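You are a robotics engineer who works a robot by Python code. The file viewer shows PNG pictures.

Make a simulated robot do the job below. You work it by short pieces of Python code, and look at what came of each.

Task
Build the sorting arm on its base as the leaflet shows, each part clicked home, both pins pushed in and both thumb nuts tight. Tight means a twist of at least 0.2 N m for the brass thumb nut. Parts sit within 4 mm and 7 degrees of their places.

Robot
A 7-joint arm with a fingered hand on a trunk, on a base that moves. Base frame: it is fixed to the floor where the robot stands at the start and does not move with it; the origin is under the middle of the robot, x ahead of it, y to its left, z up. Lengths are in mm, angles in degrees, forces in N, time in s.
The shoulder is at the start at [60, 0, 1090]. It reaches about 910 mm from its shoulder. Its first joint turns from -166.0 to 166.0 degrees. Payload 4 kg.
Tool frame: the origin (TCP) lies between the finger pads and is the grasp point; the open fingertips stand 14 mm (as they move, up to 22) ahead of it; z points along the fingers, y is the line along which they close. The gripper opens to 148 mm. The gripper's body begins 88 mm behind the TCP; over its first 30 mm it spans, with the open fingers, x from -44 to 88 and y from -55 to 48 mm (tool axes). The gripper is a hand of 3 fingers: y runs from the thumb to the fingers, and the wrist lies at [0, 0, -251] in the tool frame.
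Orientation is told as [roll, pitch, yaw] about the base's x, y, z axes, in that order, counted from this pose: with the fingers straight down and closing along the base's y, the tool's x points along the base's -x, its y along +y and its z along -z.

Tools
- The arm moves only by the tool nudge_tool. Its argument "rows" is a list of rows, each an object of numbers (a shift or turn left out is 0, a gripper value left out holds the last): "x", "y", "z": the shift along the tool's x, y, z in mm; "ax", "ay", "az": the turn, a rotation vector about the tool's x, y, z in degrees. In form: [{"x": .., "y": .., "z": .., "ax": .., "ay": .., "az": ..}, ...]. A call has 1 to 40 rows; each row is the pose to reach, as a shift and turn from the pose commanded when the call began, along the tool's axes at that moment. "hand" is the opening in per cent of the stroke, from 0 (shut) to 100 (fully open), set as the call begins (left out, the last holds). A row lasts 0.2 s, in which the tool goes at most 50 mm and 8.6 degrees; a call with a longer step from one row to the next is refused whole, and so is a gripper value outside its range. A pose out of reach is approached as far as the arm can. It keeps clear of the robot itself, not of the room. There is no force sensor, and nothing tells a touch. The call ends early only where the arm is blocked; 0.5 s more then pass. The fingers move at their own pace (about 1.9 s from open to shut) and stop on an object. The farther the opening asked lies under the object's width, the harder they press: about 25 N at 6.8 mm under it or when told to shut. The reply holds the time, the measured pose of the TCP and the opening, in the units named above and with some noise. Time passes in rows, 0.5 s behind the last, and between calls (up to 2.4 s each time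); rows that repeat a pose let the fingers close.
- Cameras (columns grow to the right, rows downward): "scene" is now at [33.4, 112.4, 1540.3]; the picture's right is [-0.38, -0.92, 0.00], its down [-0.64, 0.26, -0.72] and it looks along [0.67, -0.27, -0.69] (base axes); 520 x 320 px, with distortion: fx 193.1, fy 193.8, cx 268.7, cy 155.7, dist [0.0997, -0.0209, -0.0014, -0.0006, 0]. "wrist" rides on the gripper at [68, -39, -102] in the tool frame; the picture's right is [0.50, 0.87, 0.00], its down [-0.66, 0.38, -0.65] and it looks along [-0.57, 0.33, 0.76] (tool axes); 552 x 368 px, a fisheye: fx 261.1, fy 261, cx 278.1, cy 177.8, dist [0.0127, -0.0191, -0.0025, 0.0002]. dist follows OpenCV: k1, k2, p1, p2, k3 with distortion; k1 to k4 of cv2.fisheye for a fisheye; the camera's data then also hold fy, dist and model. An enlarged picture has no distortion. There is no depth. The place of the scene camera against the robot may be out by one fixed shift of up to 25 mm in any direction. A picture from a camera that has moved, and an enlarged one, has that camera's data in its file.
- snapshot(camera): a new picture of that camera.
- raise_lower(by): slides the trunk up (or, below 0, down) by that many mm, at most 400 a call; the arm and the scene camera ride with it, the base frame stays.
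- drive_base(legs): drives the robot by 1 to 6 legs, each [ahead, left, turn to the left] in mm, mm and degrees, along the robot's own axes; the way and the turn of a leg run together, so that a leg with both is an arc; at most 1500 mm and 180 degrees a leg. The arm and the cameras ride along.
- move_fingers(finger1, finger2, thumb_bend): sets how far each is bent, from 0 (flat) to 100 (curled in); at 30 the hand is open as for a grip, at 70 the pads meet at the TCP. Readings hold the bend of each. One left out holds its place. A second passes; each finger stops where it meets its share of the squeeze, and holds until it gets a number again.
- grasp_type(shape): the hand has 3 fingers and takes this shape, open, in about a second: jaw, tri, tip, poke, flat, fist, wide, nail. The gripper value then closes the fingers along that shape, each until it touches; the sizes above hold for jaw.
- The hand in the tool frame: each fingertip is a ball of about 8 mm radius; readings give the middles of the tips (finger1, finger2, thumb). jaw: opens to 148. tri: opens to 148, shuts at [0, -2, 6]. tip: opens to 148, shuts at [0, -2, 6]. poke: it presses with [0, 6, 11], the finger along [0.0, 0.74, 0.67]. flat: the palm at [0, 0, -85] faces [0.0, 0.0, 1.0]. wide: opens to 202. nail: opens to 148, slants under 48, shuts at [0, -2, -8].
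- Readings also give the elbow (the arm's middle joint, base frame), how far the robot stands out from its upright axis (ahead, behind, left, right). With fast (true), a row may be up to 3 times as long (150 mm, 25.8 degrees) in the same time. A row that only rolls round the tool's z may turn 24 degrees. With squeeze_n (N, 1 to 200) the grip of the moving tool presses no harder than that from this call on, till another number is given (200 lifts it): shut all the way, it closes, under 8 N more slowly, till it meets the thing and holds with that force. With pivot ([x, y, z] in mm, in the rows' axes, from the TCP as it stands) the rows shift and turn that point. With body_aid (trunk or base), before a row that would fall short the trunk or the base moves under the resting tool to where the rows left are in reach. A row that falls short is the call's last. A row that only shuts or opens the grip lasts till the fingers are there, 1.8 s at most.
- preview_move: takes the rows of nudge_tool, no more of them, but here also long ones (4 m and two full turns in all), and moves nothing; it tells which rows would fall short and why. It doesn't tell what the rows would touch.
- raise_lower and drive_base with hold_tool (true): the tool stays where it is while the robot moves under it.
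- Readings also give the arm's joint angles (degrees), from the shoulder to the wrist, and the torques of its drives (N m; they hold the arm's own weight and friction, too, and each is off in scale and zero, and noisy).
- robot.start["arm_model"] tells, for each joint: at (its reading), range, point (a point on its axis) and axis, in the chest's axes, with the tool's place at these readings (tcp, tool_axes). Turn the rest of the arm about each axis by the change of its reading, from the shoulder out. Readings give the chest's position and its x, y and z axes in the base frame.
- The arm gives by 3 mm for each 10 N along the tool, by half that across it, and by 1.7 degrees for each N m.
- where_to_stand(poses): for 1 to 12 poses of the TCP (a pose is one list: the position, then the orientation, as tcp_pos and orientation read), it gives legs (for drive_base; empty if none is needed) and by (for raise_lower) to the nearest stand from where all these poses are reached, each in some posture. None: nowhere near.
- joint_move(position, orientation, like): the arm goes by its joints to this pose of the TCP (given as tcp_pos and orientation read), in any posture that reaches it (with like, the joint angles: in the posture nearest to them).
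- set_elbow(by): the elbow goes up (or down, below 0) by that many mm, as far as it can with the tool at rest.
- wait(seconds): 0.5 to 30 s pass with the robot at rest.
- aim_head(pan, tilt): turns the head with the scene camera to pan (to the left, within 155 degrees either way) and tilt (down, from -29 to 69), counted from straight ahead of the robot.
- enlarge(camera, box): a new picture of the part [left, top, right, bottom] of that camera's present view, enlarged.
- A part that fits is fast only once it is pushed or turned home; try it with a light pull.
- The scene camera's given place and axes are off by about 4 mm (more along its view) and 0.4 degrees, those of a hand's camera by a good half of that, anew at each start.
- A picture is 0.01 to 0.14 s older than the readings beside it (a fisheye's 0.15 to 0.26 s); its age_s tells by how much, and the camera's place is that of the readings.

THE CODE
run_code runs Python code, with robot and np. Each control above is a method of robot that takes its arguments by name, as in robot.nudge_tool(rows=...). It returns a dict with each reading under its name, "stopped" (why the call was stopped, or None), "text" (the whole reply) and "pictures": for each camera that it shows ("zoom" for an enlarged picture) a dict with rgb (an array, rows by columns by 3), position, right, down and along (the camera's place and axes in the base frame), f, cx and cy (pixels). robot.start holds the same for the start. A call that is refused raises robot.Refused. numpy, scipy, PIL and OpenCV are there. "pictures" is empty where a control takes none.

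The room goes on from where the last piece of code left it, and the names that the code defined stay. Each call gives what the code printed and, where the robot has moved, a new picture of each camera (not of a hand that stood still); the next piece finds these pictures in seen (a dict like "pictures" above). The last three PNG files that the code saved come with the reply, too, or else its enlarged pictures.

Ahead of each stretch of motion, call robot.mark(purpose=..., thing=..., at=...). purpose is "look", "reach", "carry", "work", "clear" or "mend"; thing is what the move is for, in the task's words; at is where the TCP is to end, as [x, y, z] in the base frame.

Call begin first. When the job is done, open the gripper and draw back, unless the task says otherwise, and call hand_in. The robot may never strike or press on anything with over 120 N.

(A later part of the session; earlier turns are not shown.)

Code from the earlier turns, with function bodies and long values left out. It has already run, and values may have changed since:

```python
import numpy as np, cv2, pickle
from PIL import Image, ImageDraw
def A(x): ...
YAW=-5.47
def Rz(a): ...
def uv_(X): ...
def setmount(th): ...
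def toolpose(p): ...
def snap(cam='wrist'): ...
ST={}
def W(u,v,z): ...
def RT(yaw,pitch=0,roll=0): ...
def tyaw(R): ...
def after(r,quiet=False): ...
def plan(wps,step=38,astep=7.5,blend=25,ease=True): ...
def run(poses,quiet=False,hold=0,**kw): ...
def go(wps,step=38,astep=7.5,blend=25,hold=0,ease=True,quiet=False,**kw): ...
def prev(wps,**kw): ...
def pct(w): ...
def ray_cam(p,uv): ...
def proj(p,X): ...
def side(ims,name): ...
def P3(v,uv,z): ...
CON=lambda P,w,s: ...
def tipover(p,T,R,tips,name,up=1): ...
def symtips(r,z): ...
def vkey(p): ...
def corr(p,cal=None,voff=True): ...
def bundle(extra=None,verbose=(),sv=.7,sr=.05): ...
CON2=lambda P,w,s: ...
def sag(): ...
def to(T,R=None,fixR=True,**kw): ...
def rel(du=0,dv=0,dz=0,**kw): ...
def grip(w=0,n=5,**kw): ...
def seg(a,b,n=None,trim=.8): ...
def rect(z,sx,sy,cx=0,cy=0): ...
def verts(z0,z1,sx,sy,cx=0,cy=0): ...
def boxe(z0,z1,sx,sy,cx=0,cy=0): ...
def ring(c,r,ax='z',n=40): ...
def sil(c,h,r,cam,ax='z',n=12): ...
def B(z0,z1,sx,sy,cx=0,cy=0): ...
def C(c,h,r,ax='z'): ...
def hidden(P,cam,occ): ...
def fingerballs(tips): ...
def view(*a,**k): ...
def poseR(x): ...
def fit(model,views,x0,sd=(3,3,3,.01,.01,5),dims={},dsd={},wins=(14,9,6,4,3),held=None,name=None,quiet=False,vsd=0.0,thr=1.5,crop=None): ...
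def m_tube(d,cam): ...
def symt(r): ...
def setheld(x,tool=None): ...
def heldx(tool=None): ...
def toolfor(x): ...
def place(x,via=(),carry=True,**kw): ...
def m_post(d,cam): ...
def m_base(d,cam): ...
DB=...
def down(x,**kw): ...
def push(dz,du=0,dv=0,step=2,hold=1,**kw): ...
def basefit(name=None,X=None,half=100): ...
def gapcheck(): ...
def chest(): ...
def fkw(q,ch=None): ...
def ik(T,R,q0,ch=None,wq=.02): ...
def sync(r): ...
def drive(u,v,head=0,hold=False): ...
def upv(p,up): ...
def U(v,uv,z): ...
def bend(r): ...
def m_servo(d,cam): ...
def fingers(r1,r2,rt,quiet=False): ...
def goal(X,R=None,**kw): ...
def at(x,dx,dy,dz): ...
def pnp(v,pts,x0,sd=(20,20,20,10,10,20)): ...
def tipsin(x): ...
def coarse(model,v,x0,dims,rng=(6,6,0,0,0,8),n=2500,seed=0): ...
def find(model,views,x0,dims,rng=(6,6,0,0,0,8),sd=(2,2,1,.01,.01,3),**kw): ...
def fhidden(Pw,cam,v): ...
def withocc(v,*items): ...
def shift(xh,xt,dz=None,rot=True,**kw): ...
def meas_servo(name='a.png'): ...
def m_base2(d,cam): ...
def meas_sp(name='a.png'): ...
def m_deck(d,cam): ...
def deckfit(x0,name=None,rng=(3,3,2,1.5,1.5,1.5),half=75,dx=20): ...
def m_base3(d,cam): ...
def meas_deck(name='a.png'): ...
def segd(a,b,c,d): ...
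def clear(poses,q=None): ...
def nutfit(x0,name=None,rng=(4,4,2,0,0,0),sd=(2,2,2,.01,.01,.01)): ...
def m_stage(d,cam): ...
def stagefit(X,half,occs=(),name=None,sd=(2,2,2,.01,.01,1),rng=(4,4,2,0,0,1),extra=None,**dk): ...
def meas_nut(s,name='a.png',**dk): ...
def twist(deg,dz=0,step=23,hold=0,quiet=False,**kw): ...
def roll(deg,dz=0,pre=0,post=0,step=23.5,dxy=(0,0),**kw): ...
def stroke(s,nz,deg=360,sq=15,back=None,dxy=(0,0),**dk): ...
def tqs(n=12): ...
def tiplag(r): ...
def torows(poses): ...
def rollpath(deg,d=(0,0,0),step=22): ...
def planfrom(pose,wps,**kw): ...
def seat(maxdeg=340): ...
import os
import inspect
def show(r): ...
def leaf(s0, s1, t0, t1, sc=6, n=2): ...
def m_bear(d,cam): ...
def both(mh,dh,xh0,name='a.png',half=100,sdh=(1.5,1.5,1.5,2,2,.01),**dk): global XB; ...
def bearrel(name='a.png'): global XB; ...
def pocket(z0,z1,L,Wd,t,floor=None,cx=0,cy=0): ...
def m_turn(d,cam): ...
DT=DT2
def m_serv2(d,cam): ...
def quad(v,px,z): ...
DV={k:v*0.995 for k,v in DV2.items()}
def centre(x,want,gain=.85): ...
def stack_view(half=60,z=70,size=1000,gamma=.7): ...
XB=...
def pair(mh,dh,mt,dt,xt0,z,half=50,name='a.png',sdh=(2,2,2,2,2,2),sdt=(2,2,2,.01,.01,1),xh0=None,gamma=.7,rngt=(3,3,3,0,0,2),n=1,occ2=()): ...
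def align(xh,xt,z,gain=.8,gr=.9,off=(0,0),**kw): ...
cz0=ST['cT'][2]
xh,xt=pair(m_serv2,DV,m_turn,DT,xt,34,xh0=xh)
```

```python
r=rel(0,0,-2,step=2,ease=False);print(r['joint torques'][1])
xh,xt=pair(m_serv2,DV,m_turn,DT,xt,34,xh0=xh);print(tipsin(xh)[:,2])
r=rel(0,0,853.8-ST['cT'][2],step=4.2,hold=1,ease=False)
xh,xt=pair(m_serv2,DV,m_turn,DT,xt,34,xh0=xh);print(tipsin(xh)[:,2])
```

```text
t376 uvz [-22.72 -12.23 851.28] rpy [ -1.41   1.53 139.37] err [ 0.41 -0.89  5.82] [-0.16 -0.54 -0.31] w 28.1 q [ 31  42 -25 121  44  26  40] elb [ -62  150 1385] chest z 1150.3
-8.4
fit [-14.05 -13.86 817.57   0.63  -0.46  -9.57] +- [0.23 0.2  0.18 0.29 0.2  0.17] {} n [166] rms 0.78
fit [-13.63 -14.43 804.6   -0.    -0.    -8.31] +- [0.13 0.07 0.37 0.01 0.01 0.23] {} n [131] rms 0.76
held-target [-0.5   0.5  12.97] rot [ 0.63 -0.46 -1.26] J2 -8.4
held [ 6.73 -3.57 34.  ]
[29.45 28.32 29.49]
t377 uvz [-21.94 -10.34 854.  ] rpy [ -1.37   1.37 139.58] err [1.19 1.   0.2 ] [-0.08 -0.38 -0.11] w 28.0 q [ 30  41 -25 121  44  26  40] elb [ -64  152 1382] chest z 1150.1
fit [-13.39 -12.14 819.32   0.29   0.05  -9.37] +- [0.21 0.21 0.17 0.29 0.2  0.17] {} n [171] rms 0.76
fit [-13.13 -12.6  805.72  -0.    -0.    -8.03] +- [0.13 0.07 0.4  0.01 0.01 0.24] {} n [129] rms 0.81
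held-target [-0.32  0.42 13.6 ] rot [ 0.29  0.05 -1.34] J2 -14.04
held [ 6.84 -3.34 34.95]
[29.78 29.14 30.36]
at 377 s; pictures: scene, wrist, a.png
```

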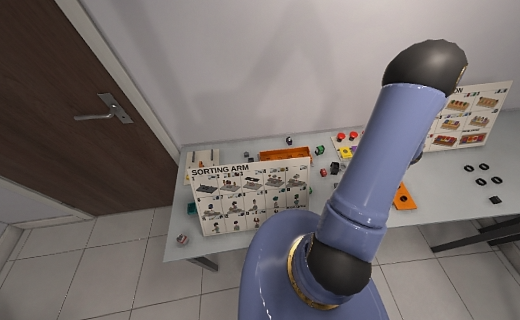

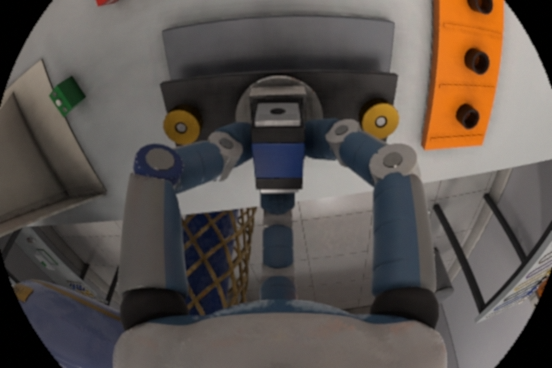

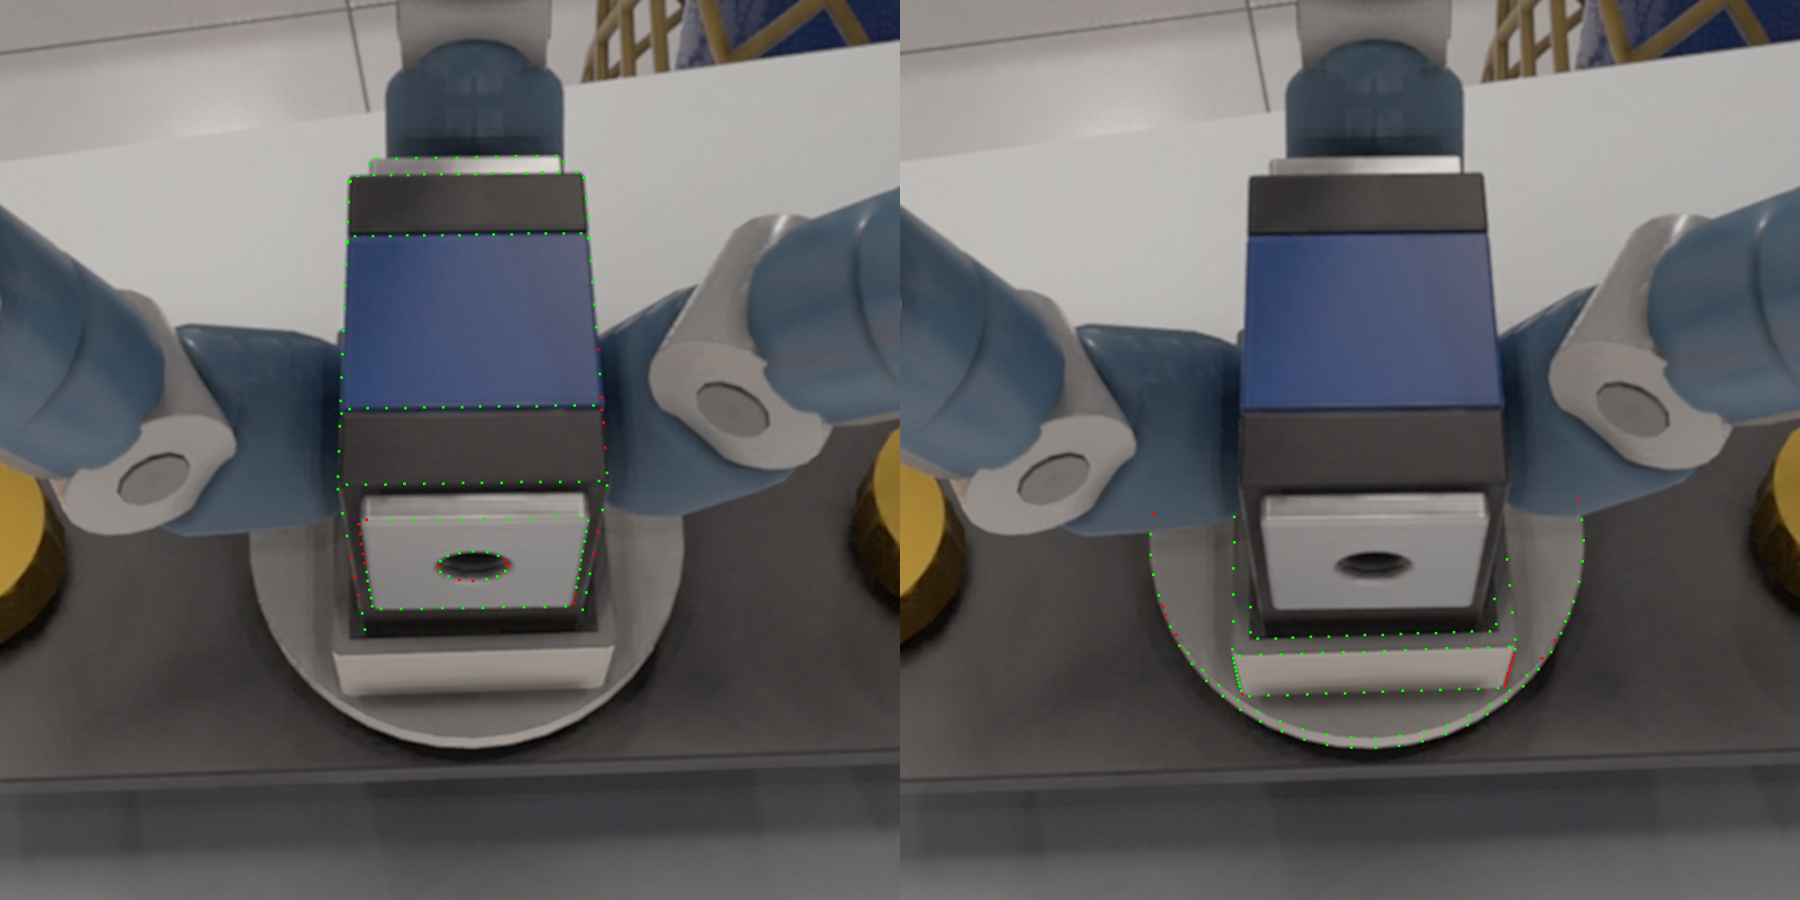

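```python
r=rel(0,0,3,step=3,hold=1,ease=False)
xh,xt=pair(m_serv2,DV,m_turn,DT,xt,34,xh0=xh);print(tipsin(xh)[:,2])
```

```text
t378 uvz [-20.88 -10.46 855.32] rpy [ -1.31   1.21 139.54] err [ 2.24  0.88 -1.48] [-0.03 -0.23 -0.15] w 28.0 q [ 30  41 -26 121  44  26  41] elb [ -65  154 1384] chest z 1151.0
fit [-12.29 -12.4  820.07  -0.48   0.2   -9.46] +- [0.22 0.24 0.18 0.32 0.2  0.18] {} n [170] rms 0.75
fit [-12.3  -12.68 805.62  -0.    -0.    -8.5 ] +- [0.13 0.07 0.4  0.01 0.01 0.24] {} n [123] rms 0.69
held-target [-0.03  0.28 14.45] rot [-0.48  0.2  -0.96] J2 -17.33
held [ 7.05 -3.29 35.49]
[30.05 29.75 30.87]
at 378 s; pictures: scene, wrist, a.png
```

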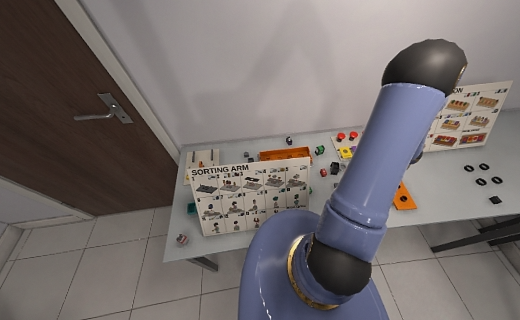

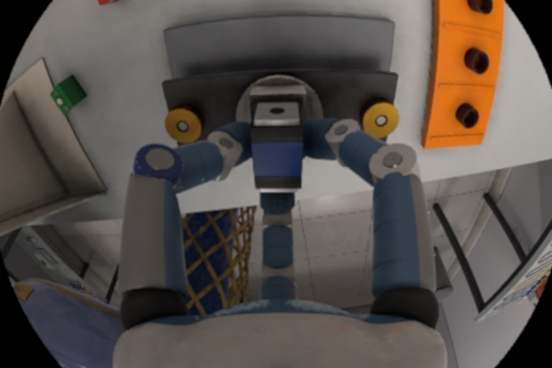

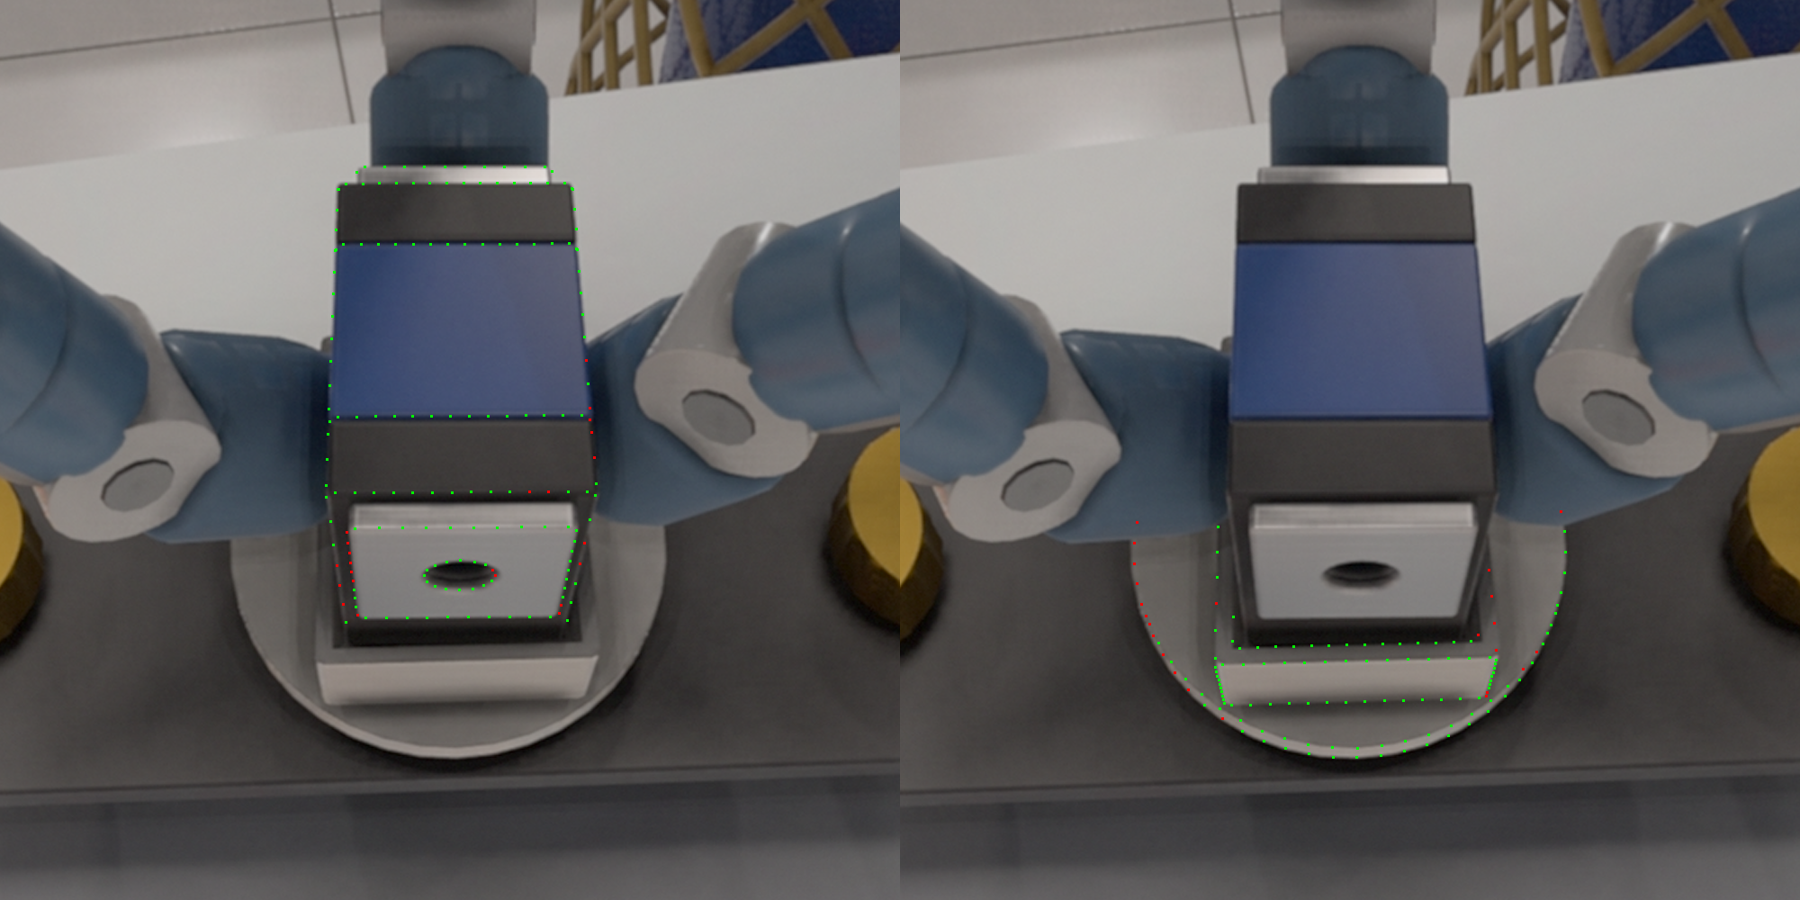

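```python
XS=xh.copy();XT=xt.copy()
sk=view(W(137,48,775),55,cam='scene',size=800,gamma=.55,n=3)
side([sk,leaf(.30,.42,.38,.50,14)],'a.png')
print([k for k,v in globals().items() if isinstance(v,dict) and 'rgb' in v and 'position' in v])
```

```text
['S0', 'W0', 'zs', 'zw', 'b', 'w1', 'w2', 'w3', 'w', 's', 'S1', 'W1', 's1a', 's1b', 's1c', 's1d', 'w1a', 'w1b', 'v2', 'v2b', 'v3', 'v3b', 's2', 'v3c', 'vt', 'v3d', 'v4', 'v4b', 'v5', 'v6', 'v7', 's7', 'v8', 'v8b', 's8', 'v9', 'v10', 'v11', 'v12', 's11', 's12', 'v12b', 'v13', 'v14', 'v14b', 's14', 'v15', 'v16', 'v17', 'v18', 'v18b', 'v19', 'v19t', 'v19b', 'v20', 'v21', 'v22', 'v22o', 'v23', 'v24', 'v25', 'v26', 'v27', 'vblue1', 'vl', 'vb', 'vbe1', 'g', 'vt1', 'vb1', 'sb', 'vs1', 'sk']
at 378 s; pictures: a.png
```

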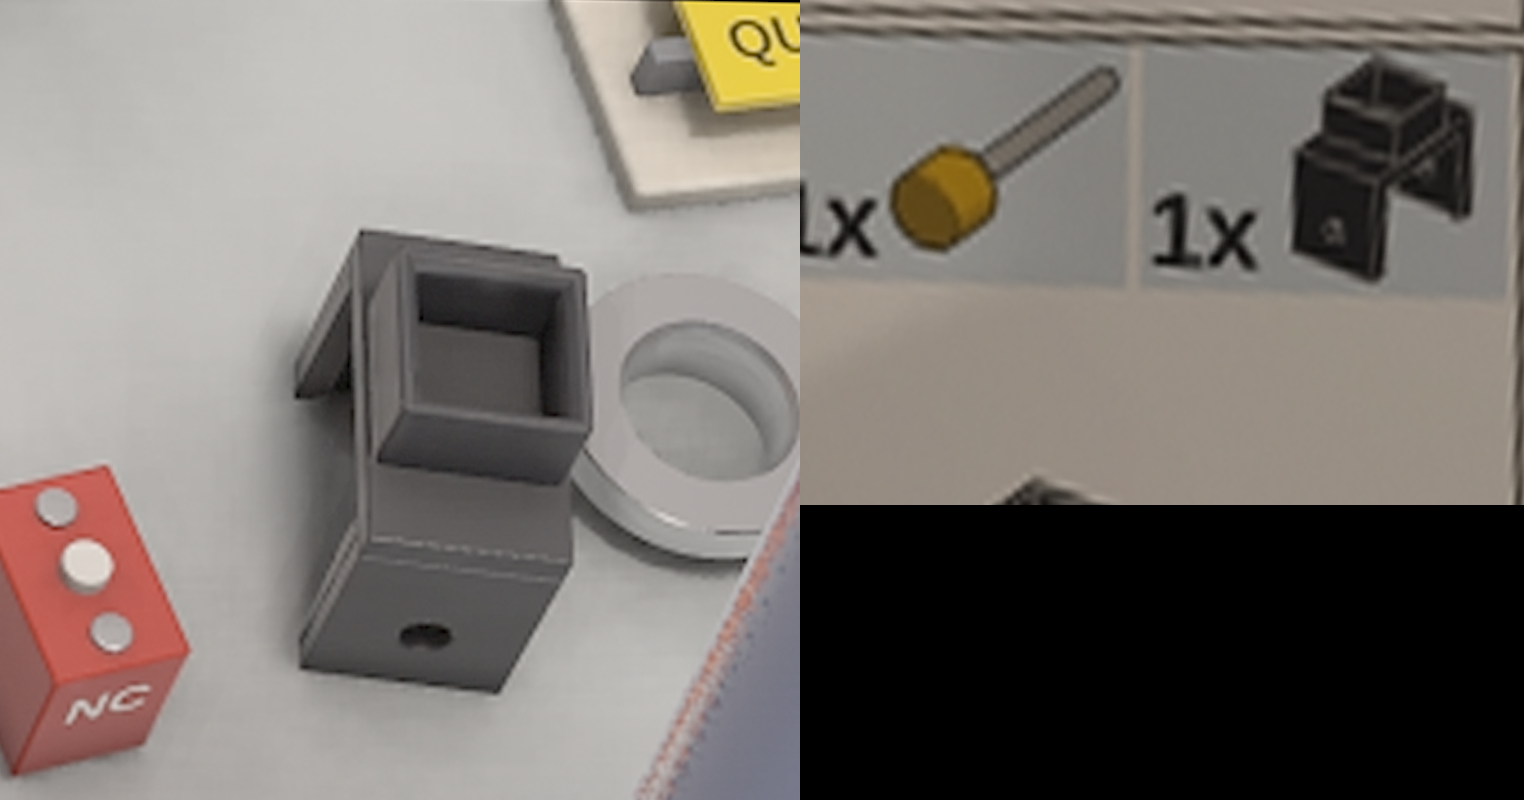

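```python
print(U(sk,(712,398),760))
tiles=[]
for k,v in list(globals().items()):
    if isinstance(v,dict) and 'rgb' in v and 'position' in v and k not in('v','p'):
        try:
            q=corr(v) if 'cam' in v else v
            for nm,P in (('ring',W(147,8,757)),):
                if ((P-A(q['position']))@A(q['along']))<=0: continue
                uv=proj(q,P)[0];h,w=v['rgb'].shape[:2]
                if 5<uv[0]<w-5 and 5<uv[1]<h-5:
                    rr=max(12,np.linalg.norm(proj(q,P+[0,60,0])[0]-uv))
                    im=Image.fromarray(v['rgb']).crop([int(uv[0]-rr),int(uv[1]-rr),int(uv[0]+rr),int(uv[1]+rr)]).resize((300,300),Image.BICUBIC)
                    ImageDraw.Draw(im).text((3,3),k,fill='red');tiles.append(im)
        except Exception as ex: print(k,ex)
print(len(tiles))
o=Image.new('RGB',(1500,300*((len(tiles)+4)//5)))
for i,t in enumerate(tiles): o.paste(t,(300*(i%5),300*(i//5)))
o.save('a.png')
s5=view(W(230,40,765),150,cam='scene',size=1000,gamma=.7,n=2,name='b.png')
```

```text
[138.91  -5.74 760.  ]
10
at 378 s; pictures: a.png, b.png
```

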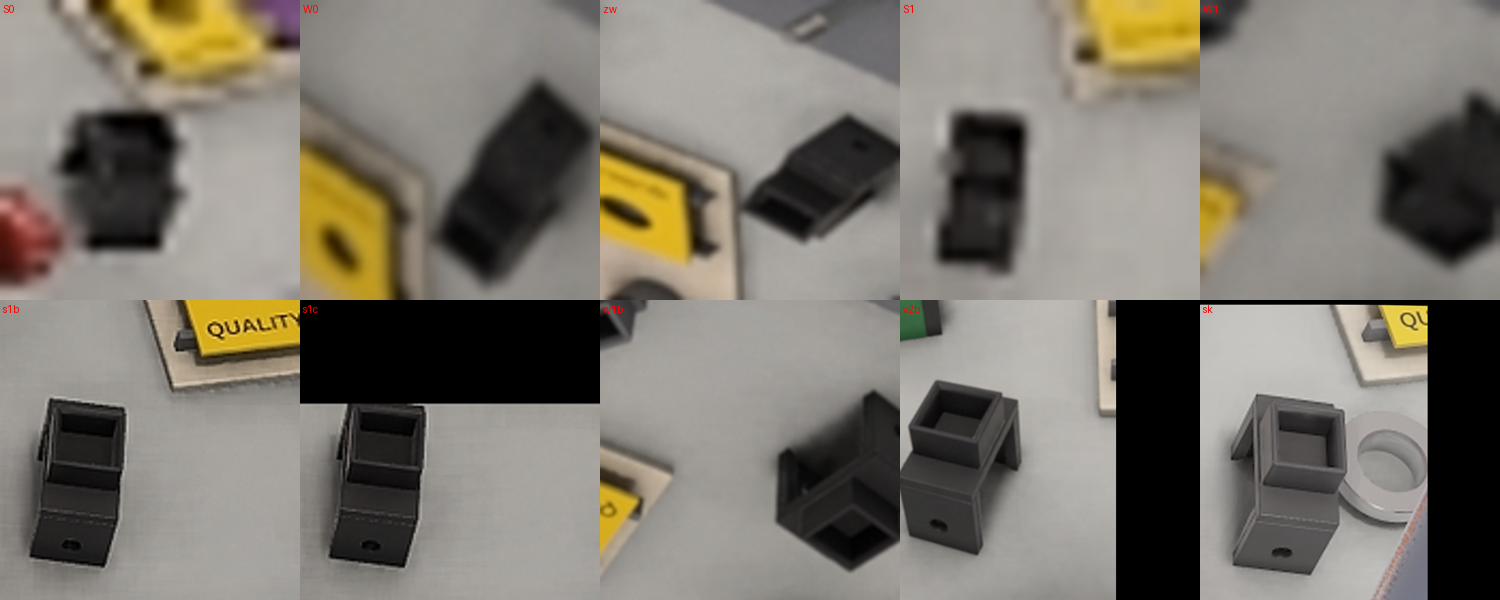

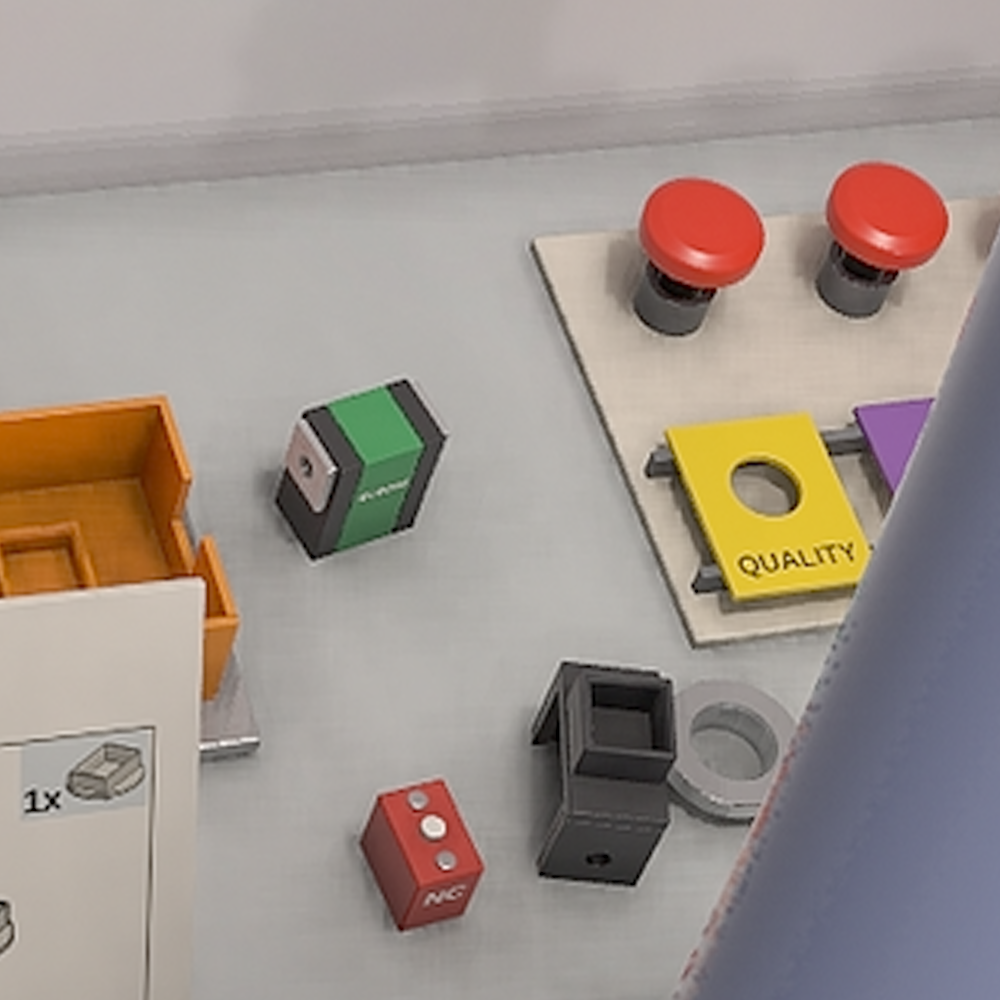

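```python
robot.mark(purpose='mend',thing='turntable with blue servo',at=[float(x) for x in ST['T']+[0,0,25]])
def basefit(occ=(),name=None):
    global XB
    vb=view(W(*at(XB,0,0,30)),100,size=1000,gamma=.7)
    XB,_=find(m_stage,[withocc(vb,*occ)],XB,dict(DB,nuts=(1,-1),bearing=True),rng=(3,3,3,0,0,1),sd=(2,2,3,.01,.01,1),name=name);return XB
r=run([(ST['cT']+[0,0,-1.5],ST['cR'])]*3,hand=pct(10),squeeze_n=25);print(tiplag(r),r['joint torques'])
for i in range(3):
    r=rel(0,0,3 if i==0 else 2,step=3,hold=0,ease=False);print('   ',tiplag(r),r['joint torques'])
    xh,xt=pair(m_serv2,DV,m_turn,DT,xt,34,xh0=heldx());basefit([(xh,m_serv2,DV),(xt,m_turn,DT)])
    print('   servo-base',xh[2]-XB[2],'turn-base',xt[2]-XB[2],'tips',tipsin(xh)[:,2])
    if xh[2]-XB[2]>58: break
```

```text
t378 uvz [-21.81  -8.74 854.1 ] rpy [ -1.15   1.31 139.52] err [ 1.31  2.6  -1.2 ] [-0.21 -0.2  -0.17] w 28.1 q [ 30  41 -26 121  44  26  41] elb [ -64  155 1386] chest z 1151.1
(array([-2.,  3., -1.]), array([19.9, 16.9, 19.3])) [-0.5, -17.17, -1.96, -4.1, 0.27, -0.14, 0.04]
t379 uvz [-21.79 -10.66 859.24] rpy [ -1.32   1.27 139.58] err [1.34 0.68 0.94] [-0.06 -0.28 -0.11] w 28.2 q [ 29  40 -26 121  43  27  41] elb [ -64  155 1386] chest z 1151.2
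    (array([-2.,  0., -1.]), array([19.9, 17.2, 19.3])) [-0.01, -14.16, -1.42, -2.88, 0.1, 0.01, -0.02]
fit [-12.56 -12.43 824.71   0.61  -0.89  -9.71] +- [0.22 0.2  0.17 0.27 0.21 0.17] {} n [169] rms 0.85
fit [-13.   -12.41 805.42  -0.    -0.    -9.31] +- [0.14 0.08 0.48 0.01 0.01 0.29] {} n [123] rms 0.73
held-target [ 0.44  0.04 19.28] rot [ 0.61 -0.89 -0.4 ] J2 -14.16
held [ 7.41 -3.83 34.81]
fit [-15.19 -12.65 763.67  -0.     0.    -8.28] +- [0.09 0.1  0.19 0.01 0.01 0.1 ] {} n [123] rms 0.8
   servo-base 61.03740645785399 turn-base 41.75257793903313 tips [31.61 29.56 30.84]
at 379 s; pictures: scene, wrist, a.png
```

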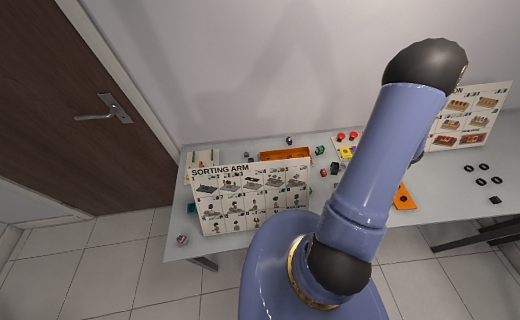

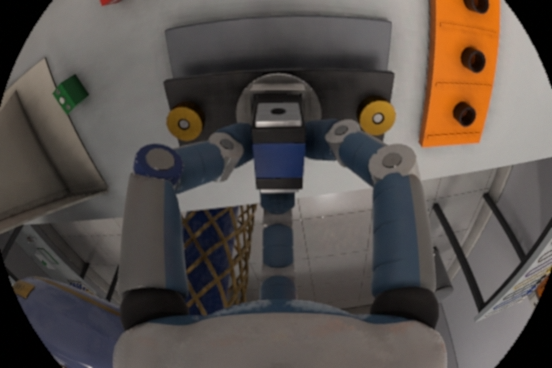

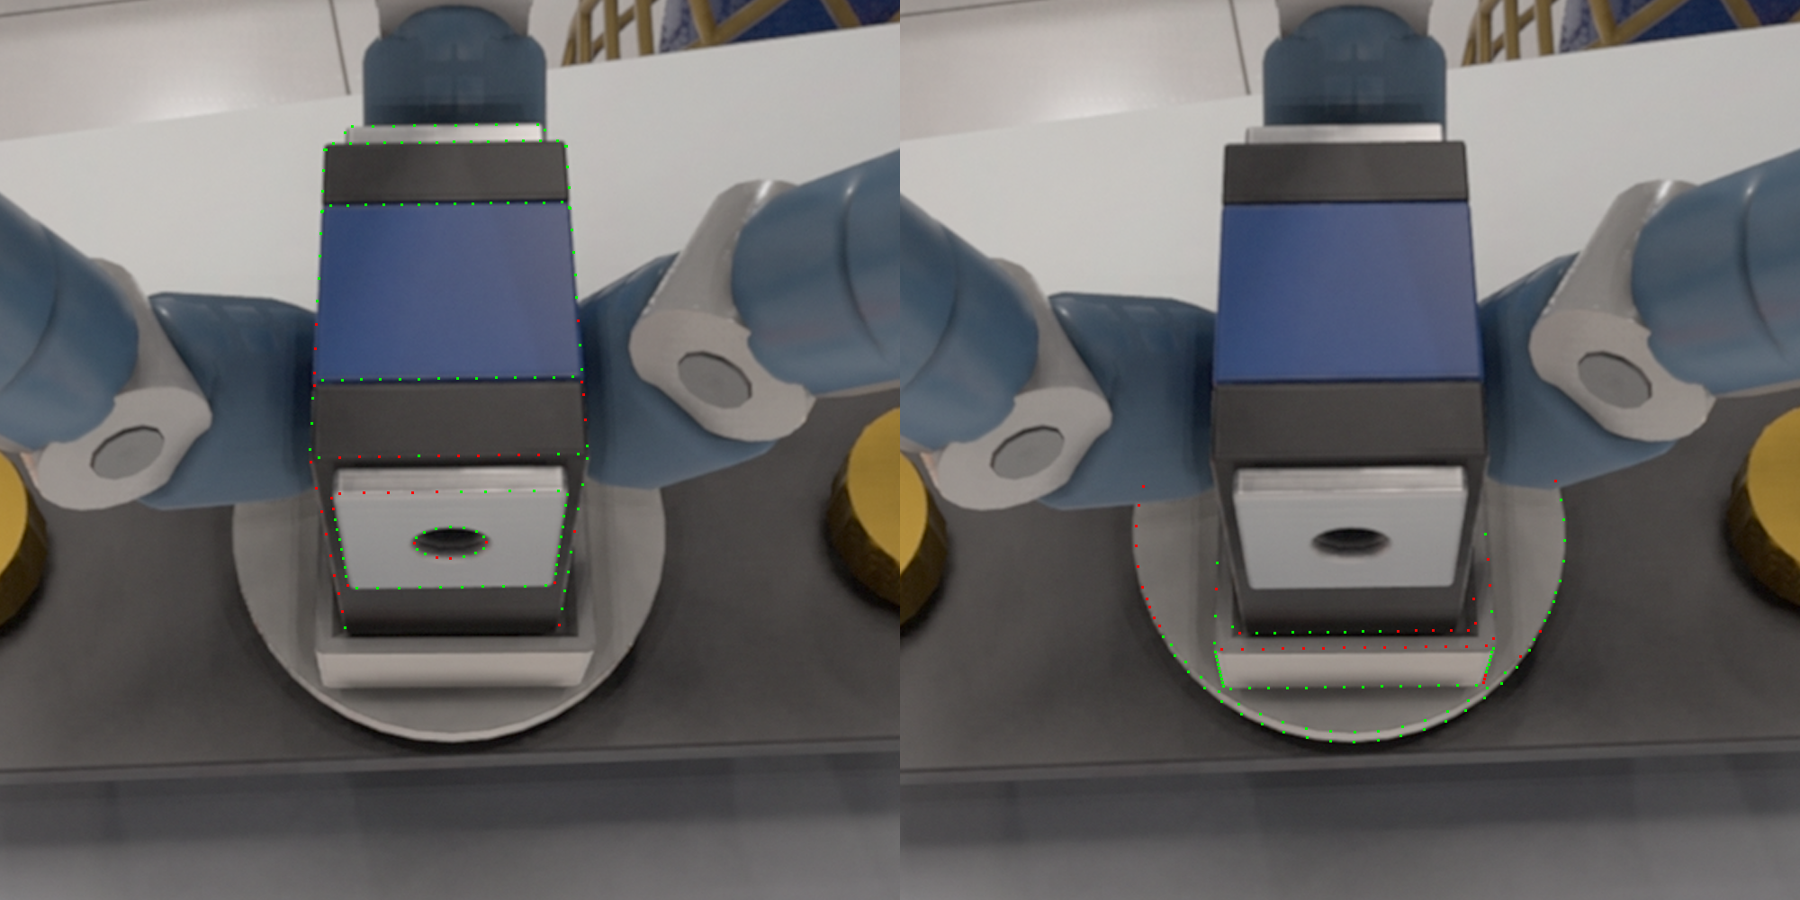

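```python
r=rel(0,0,-3.6,step=3.6,ease=False,quiet=True)
r=run([(ST['cT'],ST['cR'])]*2,hand=pct(52),squeeze_n=15)
xt=np.r_[XB[0]+.6,XB[1]+.3,XB[2]+41,0,0,XB[5]]
p=at(xt,-2.9,0,29.3);print(p,uv_(ST['T']))
r=goal(p,RT(xt[5]+150),step=14,hold=1)
xs0=np.r_[xt[:2],xt[2]+15,0,0,xt[5]]
xs,xt=pair(m_serv2,DV,m_turn,DT,xt,28,xh0=xs0,half=55);print(tipsin(xt))
```

```text
t382 uvz [-20.74 -11.59 854.29] rpy [ -1.45   1.25 139.51] err [ 2.39 -0.25 -0.41] [ 0.06 -0.34 -0.17] w 51.8 q [ 30  41 -26 121  44  26  41] elb [ -64  155 1384] chest z 1151.1
[-17.46 -11.93 833.97] [-20.74 -11.59 854.29]
t383 uvz [-17.93  -9.73 832.87] rpy [ -0.63   0.18 141.49] err [ 1.92  1.95 -1.52] [ 0.38 -0.53 -0.23] w 51.8 q [ 30  45 -24 119  44  25  40] elb [ -51  149 1367] chest z 1151.1
fit [-12.33 -12.36 815.58  -1.2    0.16  -9.63] +- [0.21 0.23 0.15 0.3  0.17 0.17] {} n [170] rms 0.58
fit [-12.2  -12.27 800.55  -0.    -0.    -9.93] +- [0.16 0.08 0.36 0.01 0.01 0.25] {} n [125] rms 0.74
held-target [-0.1  -0.11 15.03] rot [-1.2   0.16  0.29] J2 -15.81
held [ 5.97 -1.24 17.32]
[[ 11.02 -27.55  26.72]
 [-39.56   1.05  25.75]
 [  8.77  30.4   26.47]]
at 383 s; pictures: scene, wrist, a.png
```

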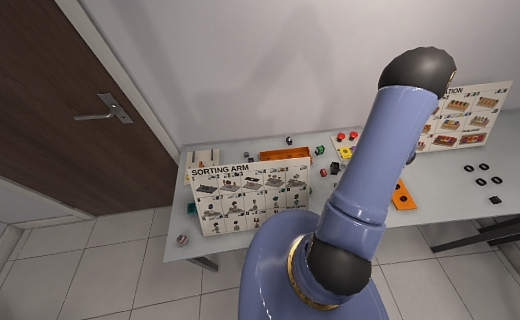

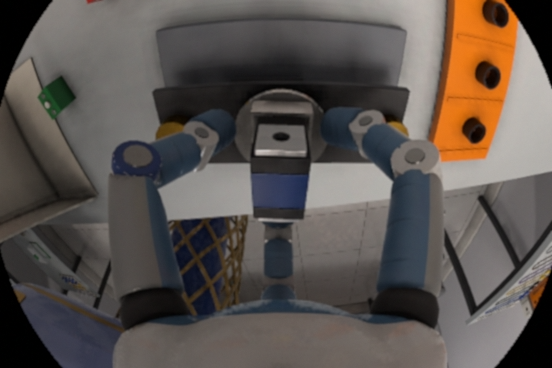

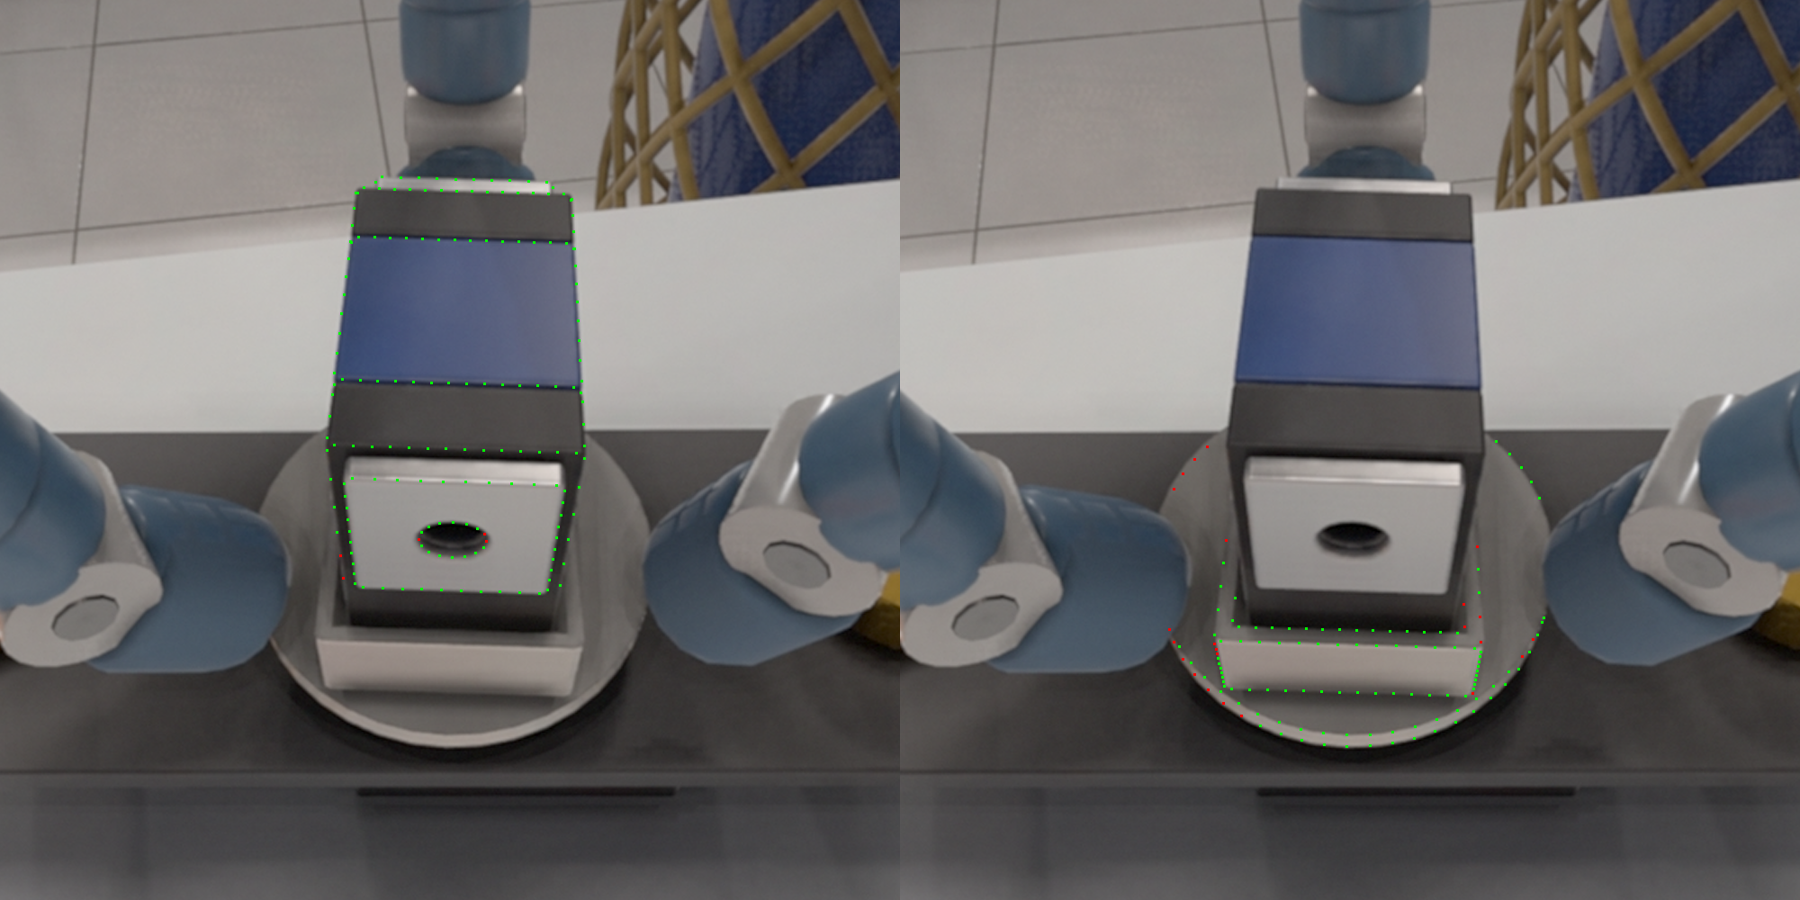

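```python
d=centre(xt,(-2.9,0,29.0))
r=go([(ST['cT']+Rz(YAW)@d,RT(xt[5]+150.5))],step=6,ease=False,quiet=True)
r=grip(20,5,squeeze_n=20);print(tiplag(r),r['joint torques'])
xs,xt=pair(m_serv2,DV,m_turn,DT,xt,28,xh0=xs,half=55,sdt=(2,2,2,1,1,1));print(tipsin(xt))
```

```text
tcp in part [-6.08  1.52 32.32]
t386 uvz [-15.79 -13.86 830.95] rpy [ -0.08   0.5  140.59] err [ 1.62 -0.44 -0.11] [-0.26 -0.44  0.02] w 40.9 q [ 30  45 -24 118  44  25  41] elb [ -51  143 1365] chest z 1151.1
   tips [[25.5, 14.2, 5.6], [-23.6, 12.6, 4.8], [-0.1, -25.9, 4.7]] [59.0, 60.0, 59.0]
(array([-1.,  2., -0.]), array([29.2, 26.8, 25.9])) [-0.95, -14.61, -0.55, -1.93, 0.15, 0.39, 0.03]
fit [-13.72 -14.38 818.76  -0.04  -0.03  -9.76] +- [0.21 0.18 0.13 0.24 0.16 0.16] {} n [175] rms 0.62
fit [-13.23 -14.29 804.21   0.04   0.05  -9.67] +- [0.18 0.13 0.28 0.3  0.24 0.24] {} n [119] rms 0.63
held-target [-0.47 -0.17 14.55] rot [-0.08 -0.08 -0.09] J2 -14.61
held [ 1.82 -0.89 12.21]
[[ 12.52 -24.99  21.37]
 [-29.32   0.76  21.69]
 [ 10.18  22.53  22.08]]
at 386 s; pictures: scene, wrist, a.png
```

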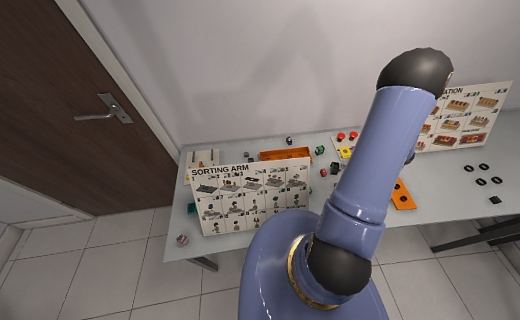

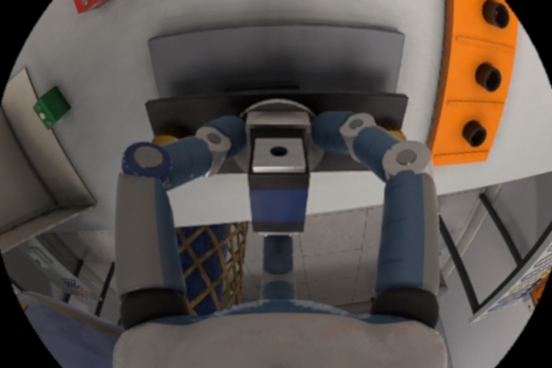

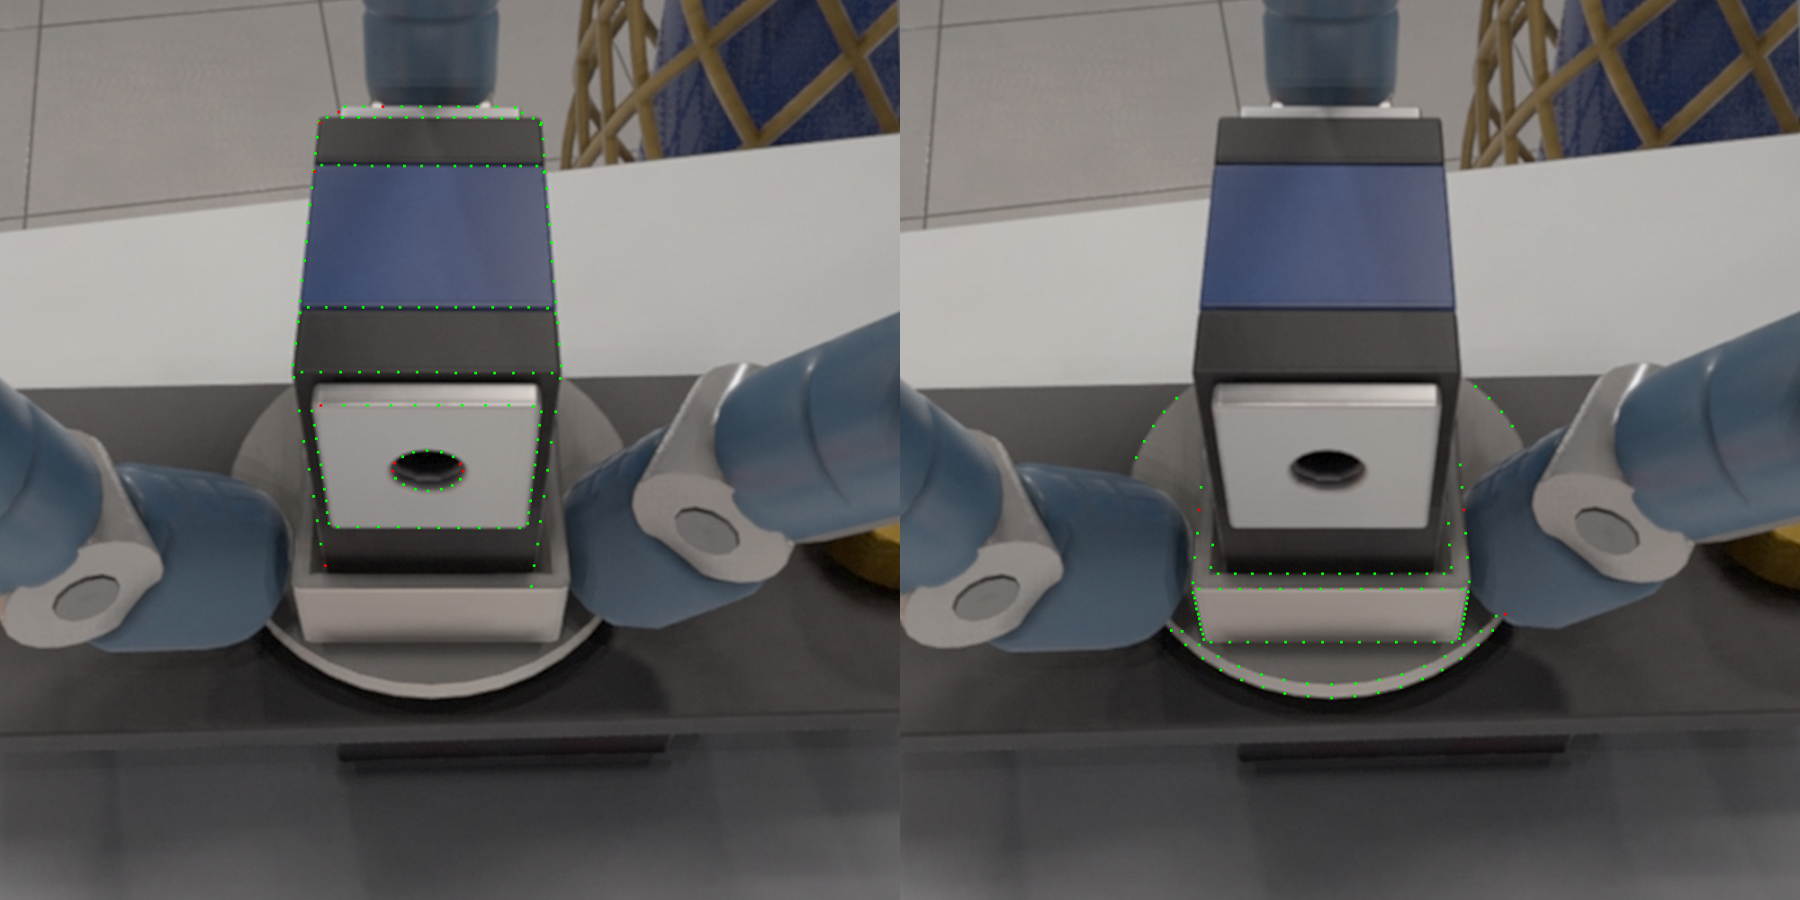

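```python
def chk():
    global xs,xt
    xs,xt=pair(m_serv2,DV,m_turn,DT,xt,28,xh0=xs,half=55,sdt=(2,2,3,1,1,1),rngt=(2,2,4,0,0,2));basefit([(xs,m_serv2,DV),(xt,m_turn,DT)])
    print('   servo-base %.1f turn-base %.1f'%(xs[2]-XB[2],xt[2]-XB[2]),'tips',tipsin(xt)[:,2],'tcp-base %.1f'%(ST['T'][2]-XB[2]))
for i,dz in enumerate((4,2,2)):
    r=rel(0,0,dz,step=2.5,hold=0,ease=False);xs[2]+=1;xt[2]+=1;chk()
    if xt[2]-XB[2]>44: break
```

```text
t386 uvz [-16.17 -13.58 832.78] rpy [  0.09   0.49 140.65] err [ 1.24 -0.16 -2.28] [-0.38 -0.32  0.07] w 40.9 q [ 29  45 -24 119  44  25  41] elb [ -48  149 1367] chest z 1151.0
fit [-14.2  -14.12 820.52  -0.09  -0.06  -9.76] +- [0.21 0.18 0.13 0.24 0.16 0.16] {} n [174] rms 0.6
fit [-13.72 -14.2  805.99  -0.17   0.    -9.69] +- [0.18 0.13 0.28 0.3  0.24 0.24] {} n [118] rms 0.61
held-target [-0.49 -0.01 14.53] rot [ 0.09 -0.07 -0.07] J2 -18.16
held [ 1.76 -0.84 12.28]
fit [-14.84 -13.88 764.5   -0.     0.    -8.2 ] +- [0.12 0.1  0.16 0.01 0.01 0.13] {} n [120] rms 0.77
   servo-base 56.0 turn-base 41.5 tips [21.36 21.83 22.11] tcp-base 68.3
t387 uvz [-15.48 -13.14 833.55] rpy [  0.11   0.53 140.69] err [ 1.92  0.28 -3.52] [-0.42 -0.34  0.12] w 39.8 q [ 29  45 -25 119  44  25  41] elb [ -47  151 1364] chest z 1151.0
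fit [-13.44 -13.55 821.05  -0.8    0.07  -9.89] +- [0.21 0.21 0.13 0.28 0.16 0.17] {} n [171] rms 0.57
fit [-12.87 -13.58 806.39  -0.85   0.47  -9.88] +- [0.18 0.14 0.3  0.32 0.25 0.24] {} n [118] rms 0.61
held-target [-0.56 -0.07 14.66] rot [ 0.05 -0.4  -0.01] J2 -19.5
held [ 1.73 -1.   12.51]
fit [-14.23 -13.48 764.07  -0.     0.    -8.24] +- [0.11 0.1  0.16 0.01 0.01 0.12] {} n [121] rms 0.77
   servo-base 57.0 turn-base 42.3 tips [21.48 22.11 24.81] tcp-base 69.5
t387 uvz [-13.9  -13.28 839.73] rpy [ -0.13   0.5  140.64] err [3.51 0.13 0.66] [-0.22 -0.47  0.07] w 36.7 q [ 29  44 -25 119  44  26  42] elb [ -50  150 1370] chest z 1151.3
fit [-10.83 -15.86 824.19  -0.26   1.75  -9.22] +- [0.46 0.26 0.29 0.36 0.33 0.26] {} n [91] rms 0.8
fit [-10.01 -14.94 807.74  -0.8    2.53  -9.3 ] +- [0.21 0.2  0.6  0.5  0.36 0.3 ] {} n [107] rms 0.86
held-target [-0.66 -1.04 16.46] rot [ 0.53 -0.78  0.08] J2 -14.13
held [ 3.87  0.08 15.57]
fit [-12.34 -13.65 763.96  -0.     0.    -8.3 ] +- [0.1  0.1  0.17 0.01 0.01 0.1 ] {} n [129] rms 0.8
   servo-base 60.2 turn-base 43.8 tips [27.4  28.01 28.94] tcp-base 75.8
at 387 s; pictures: scene, wrist, a.png
```

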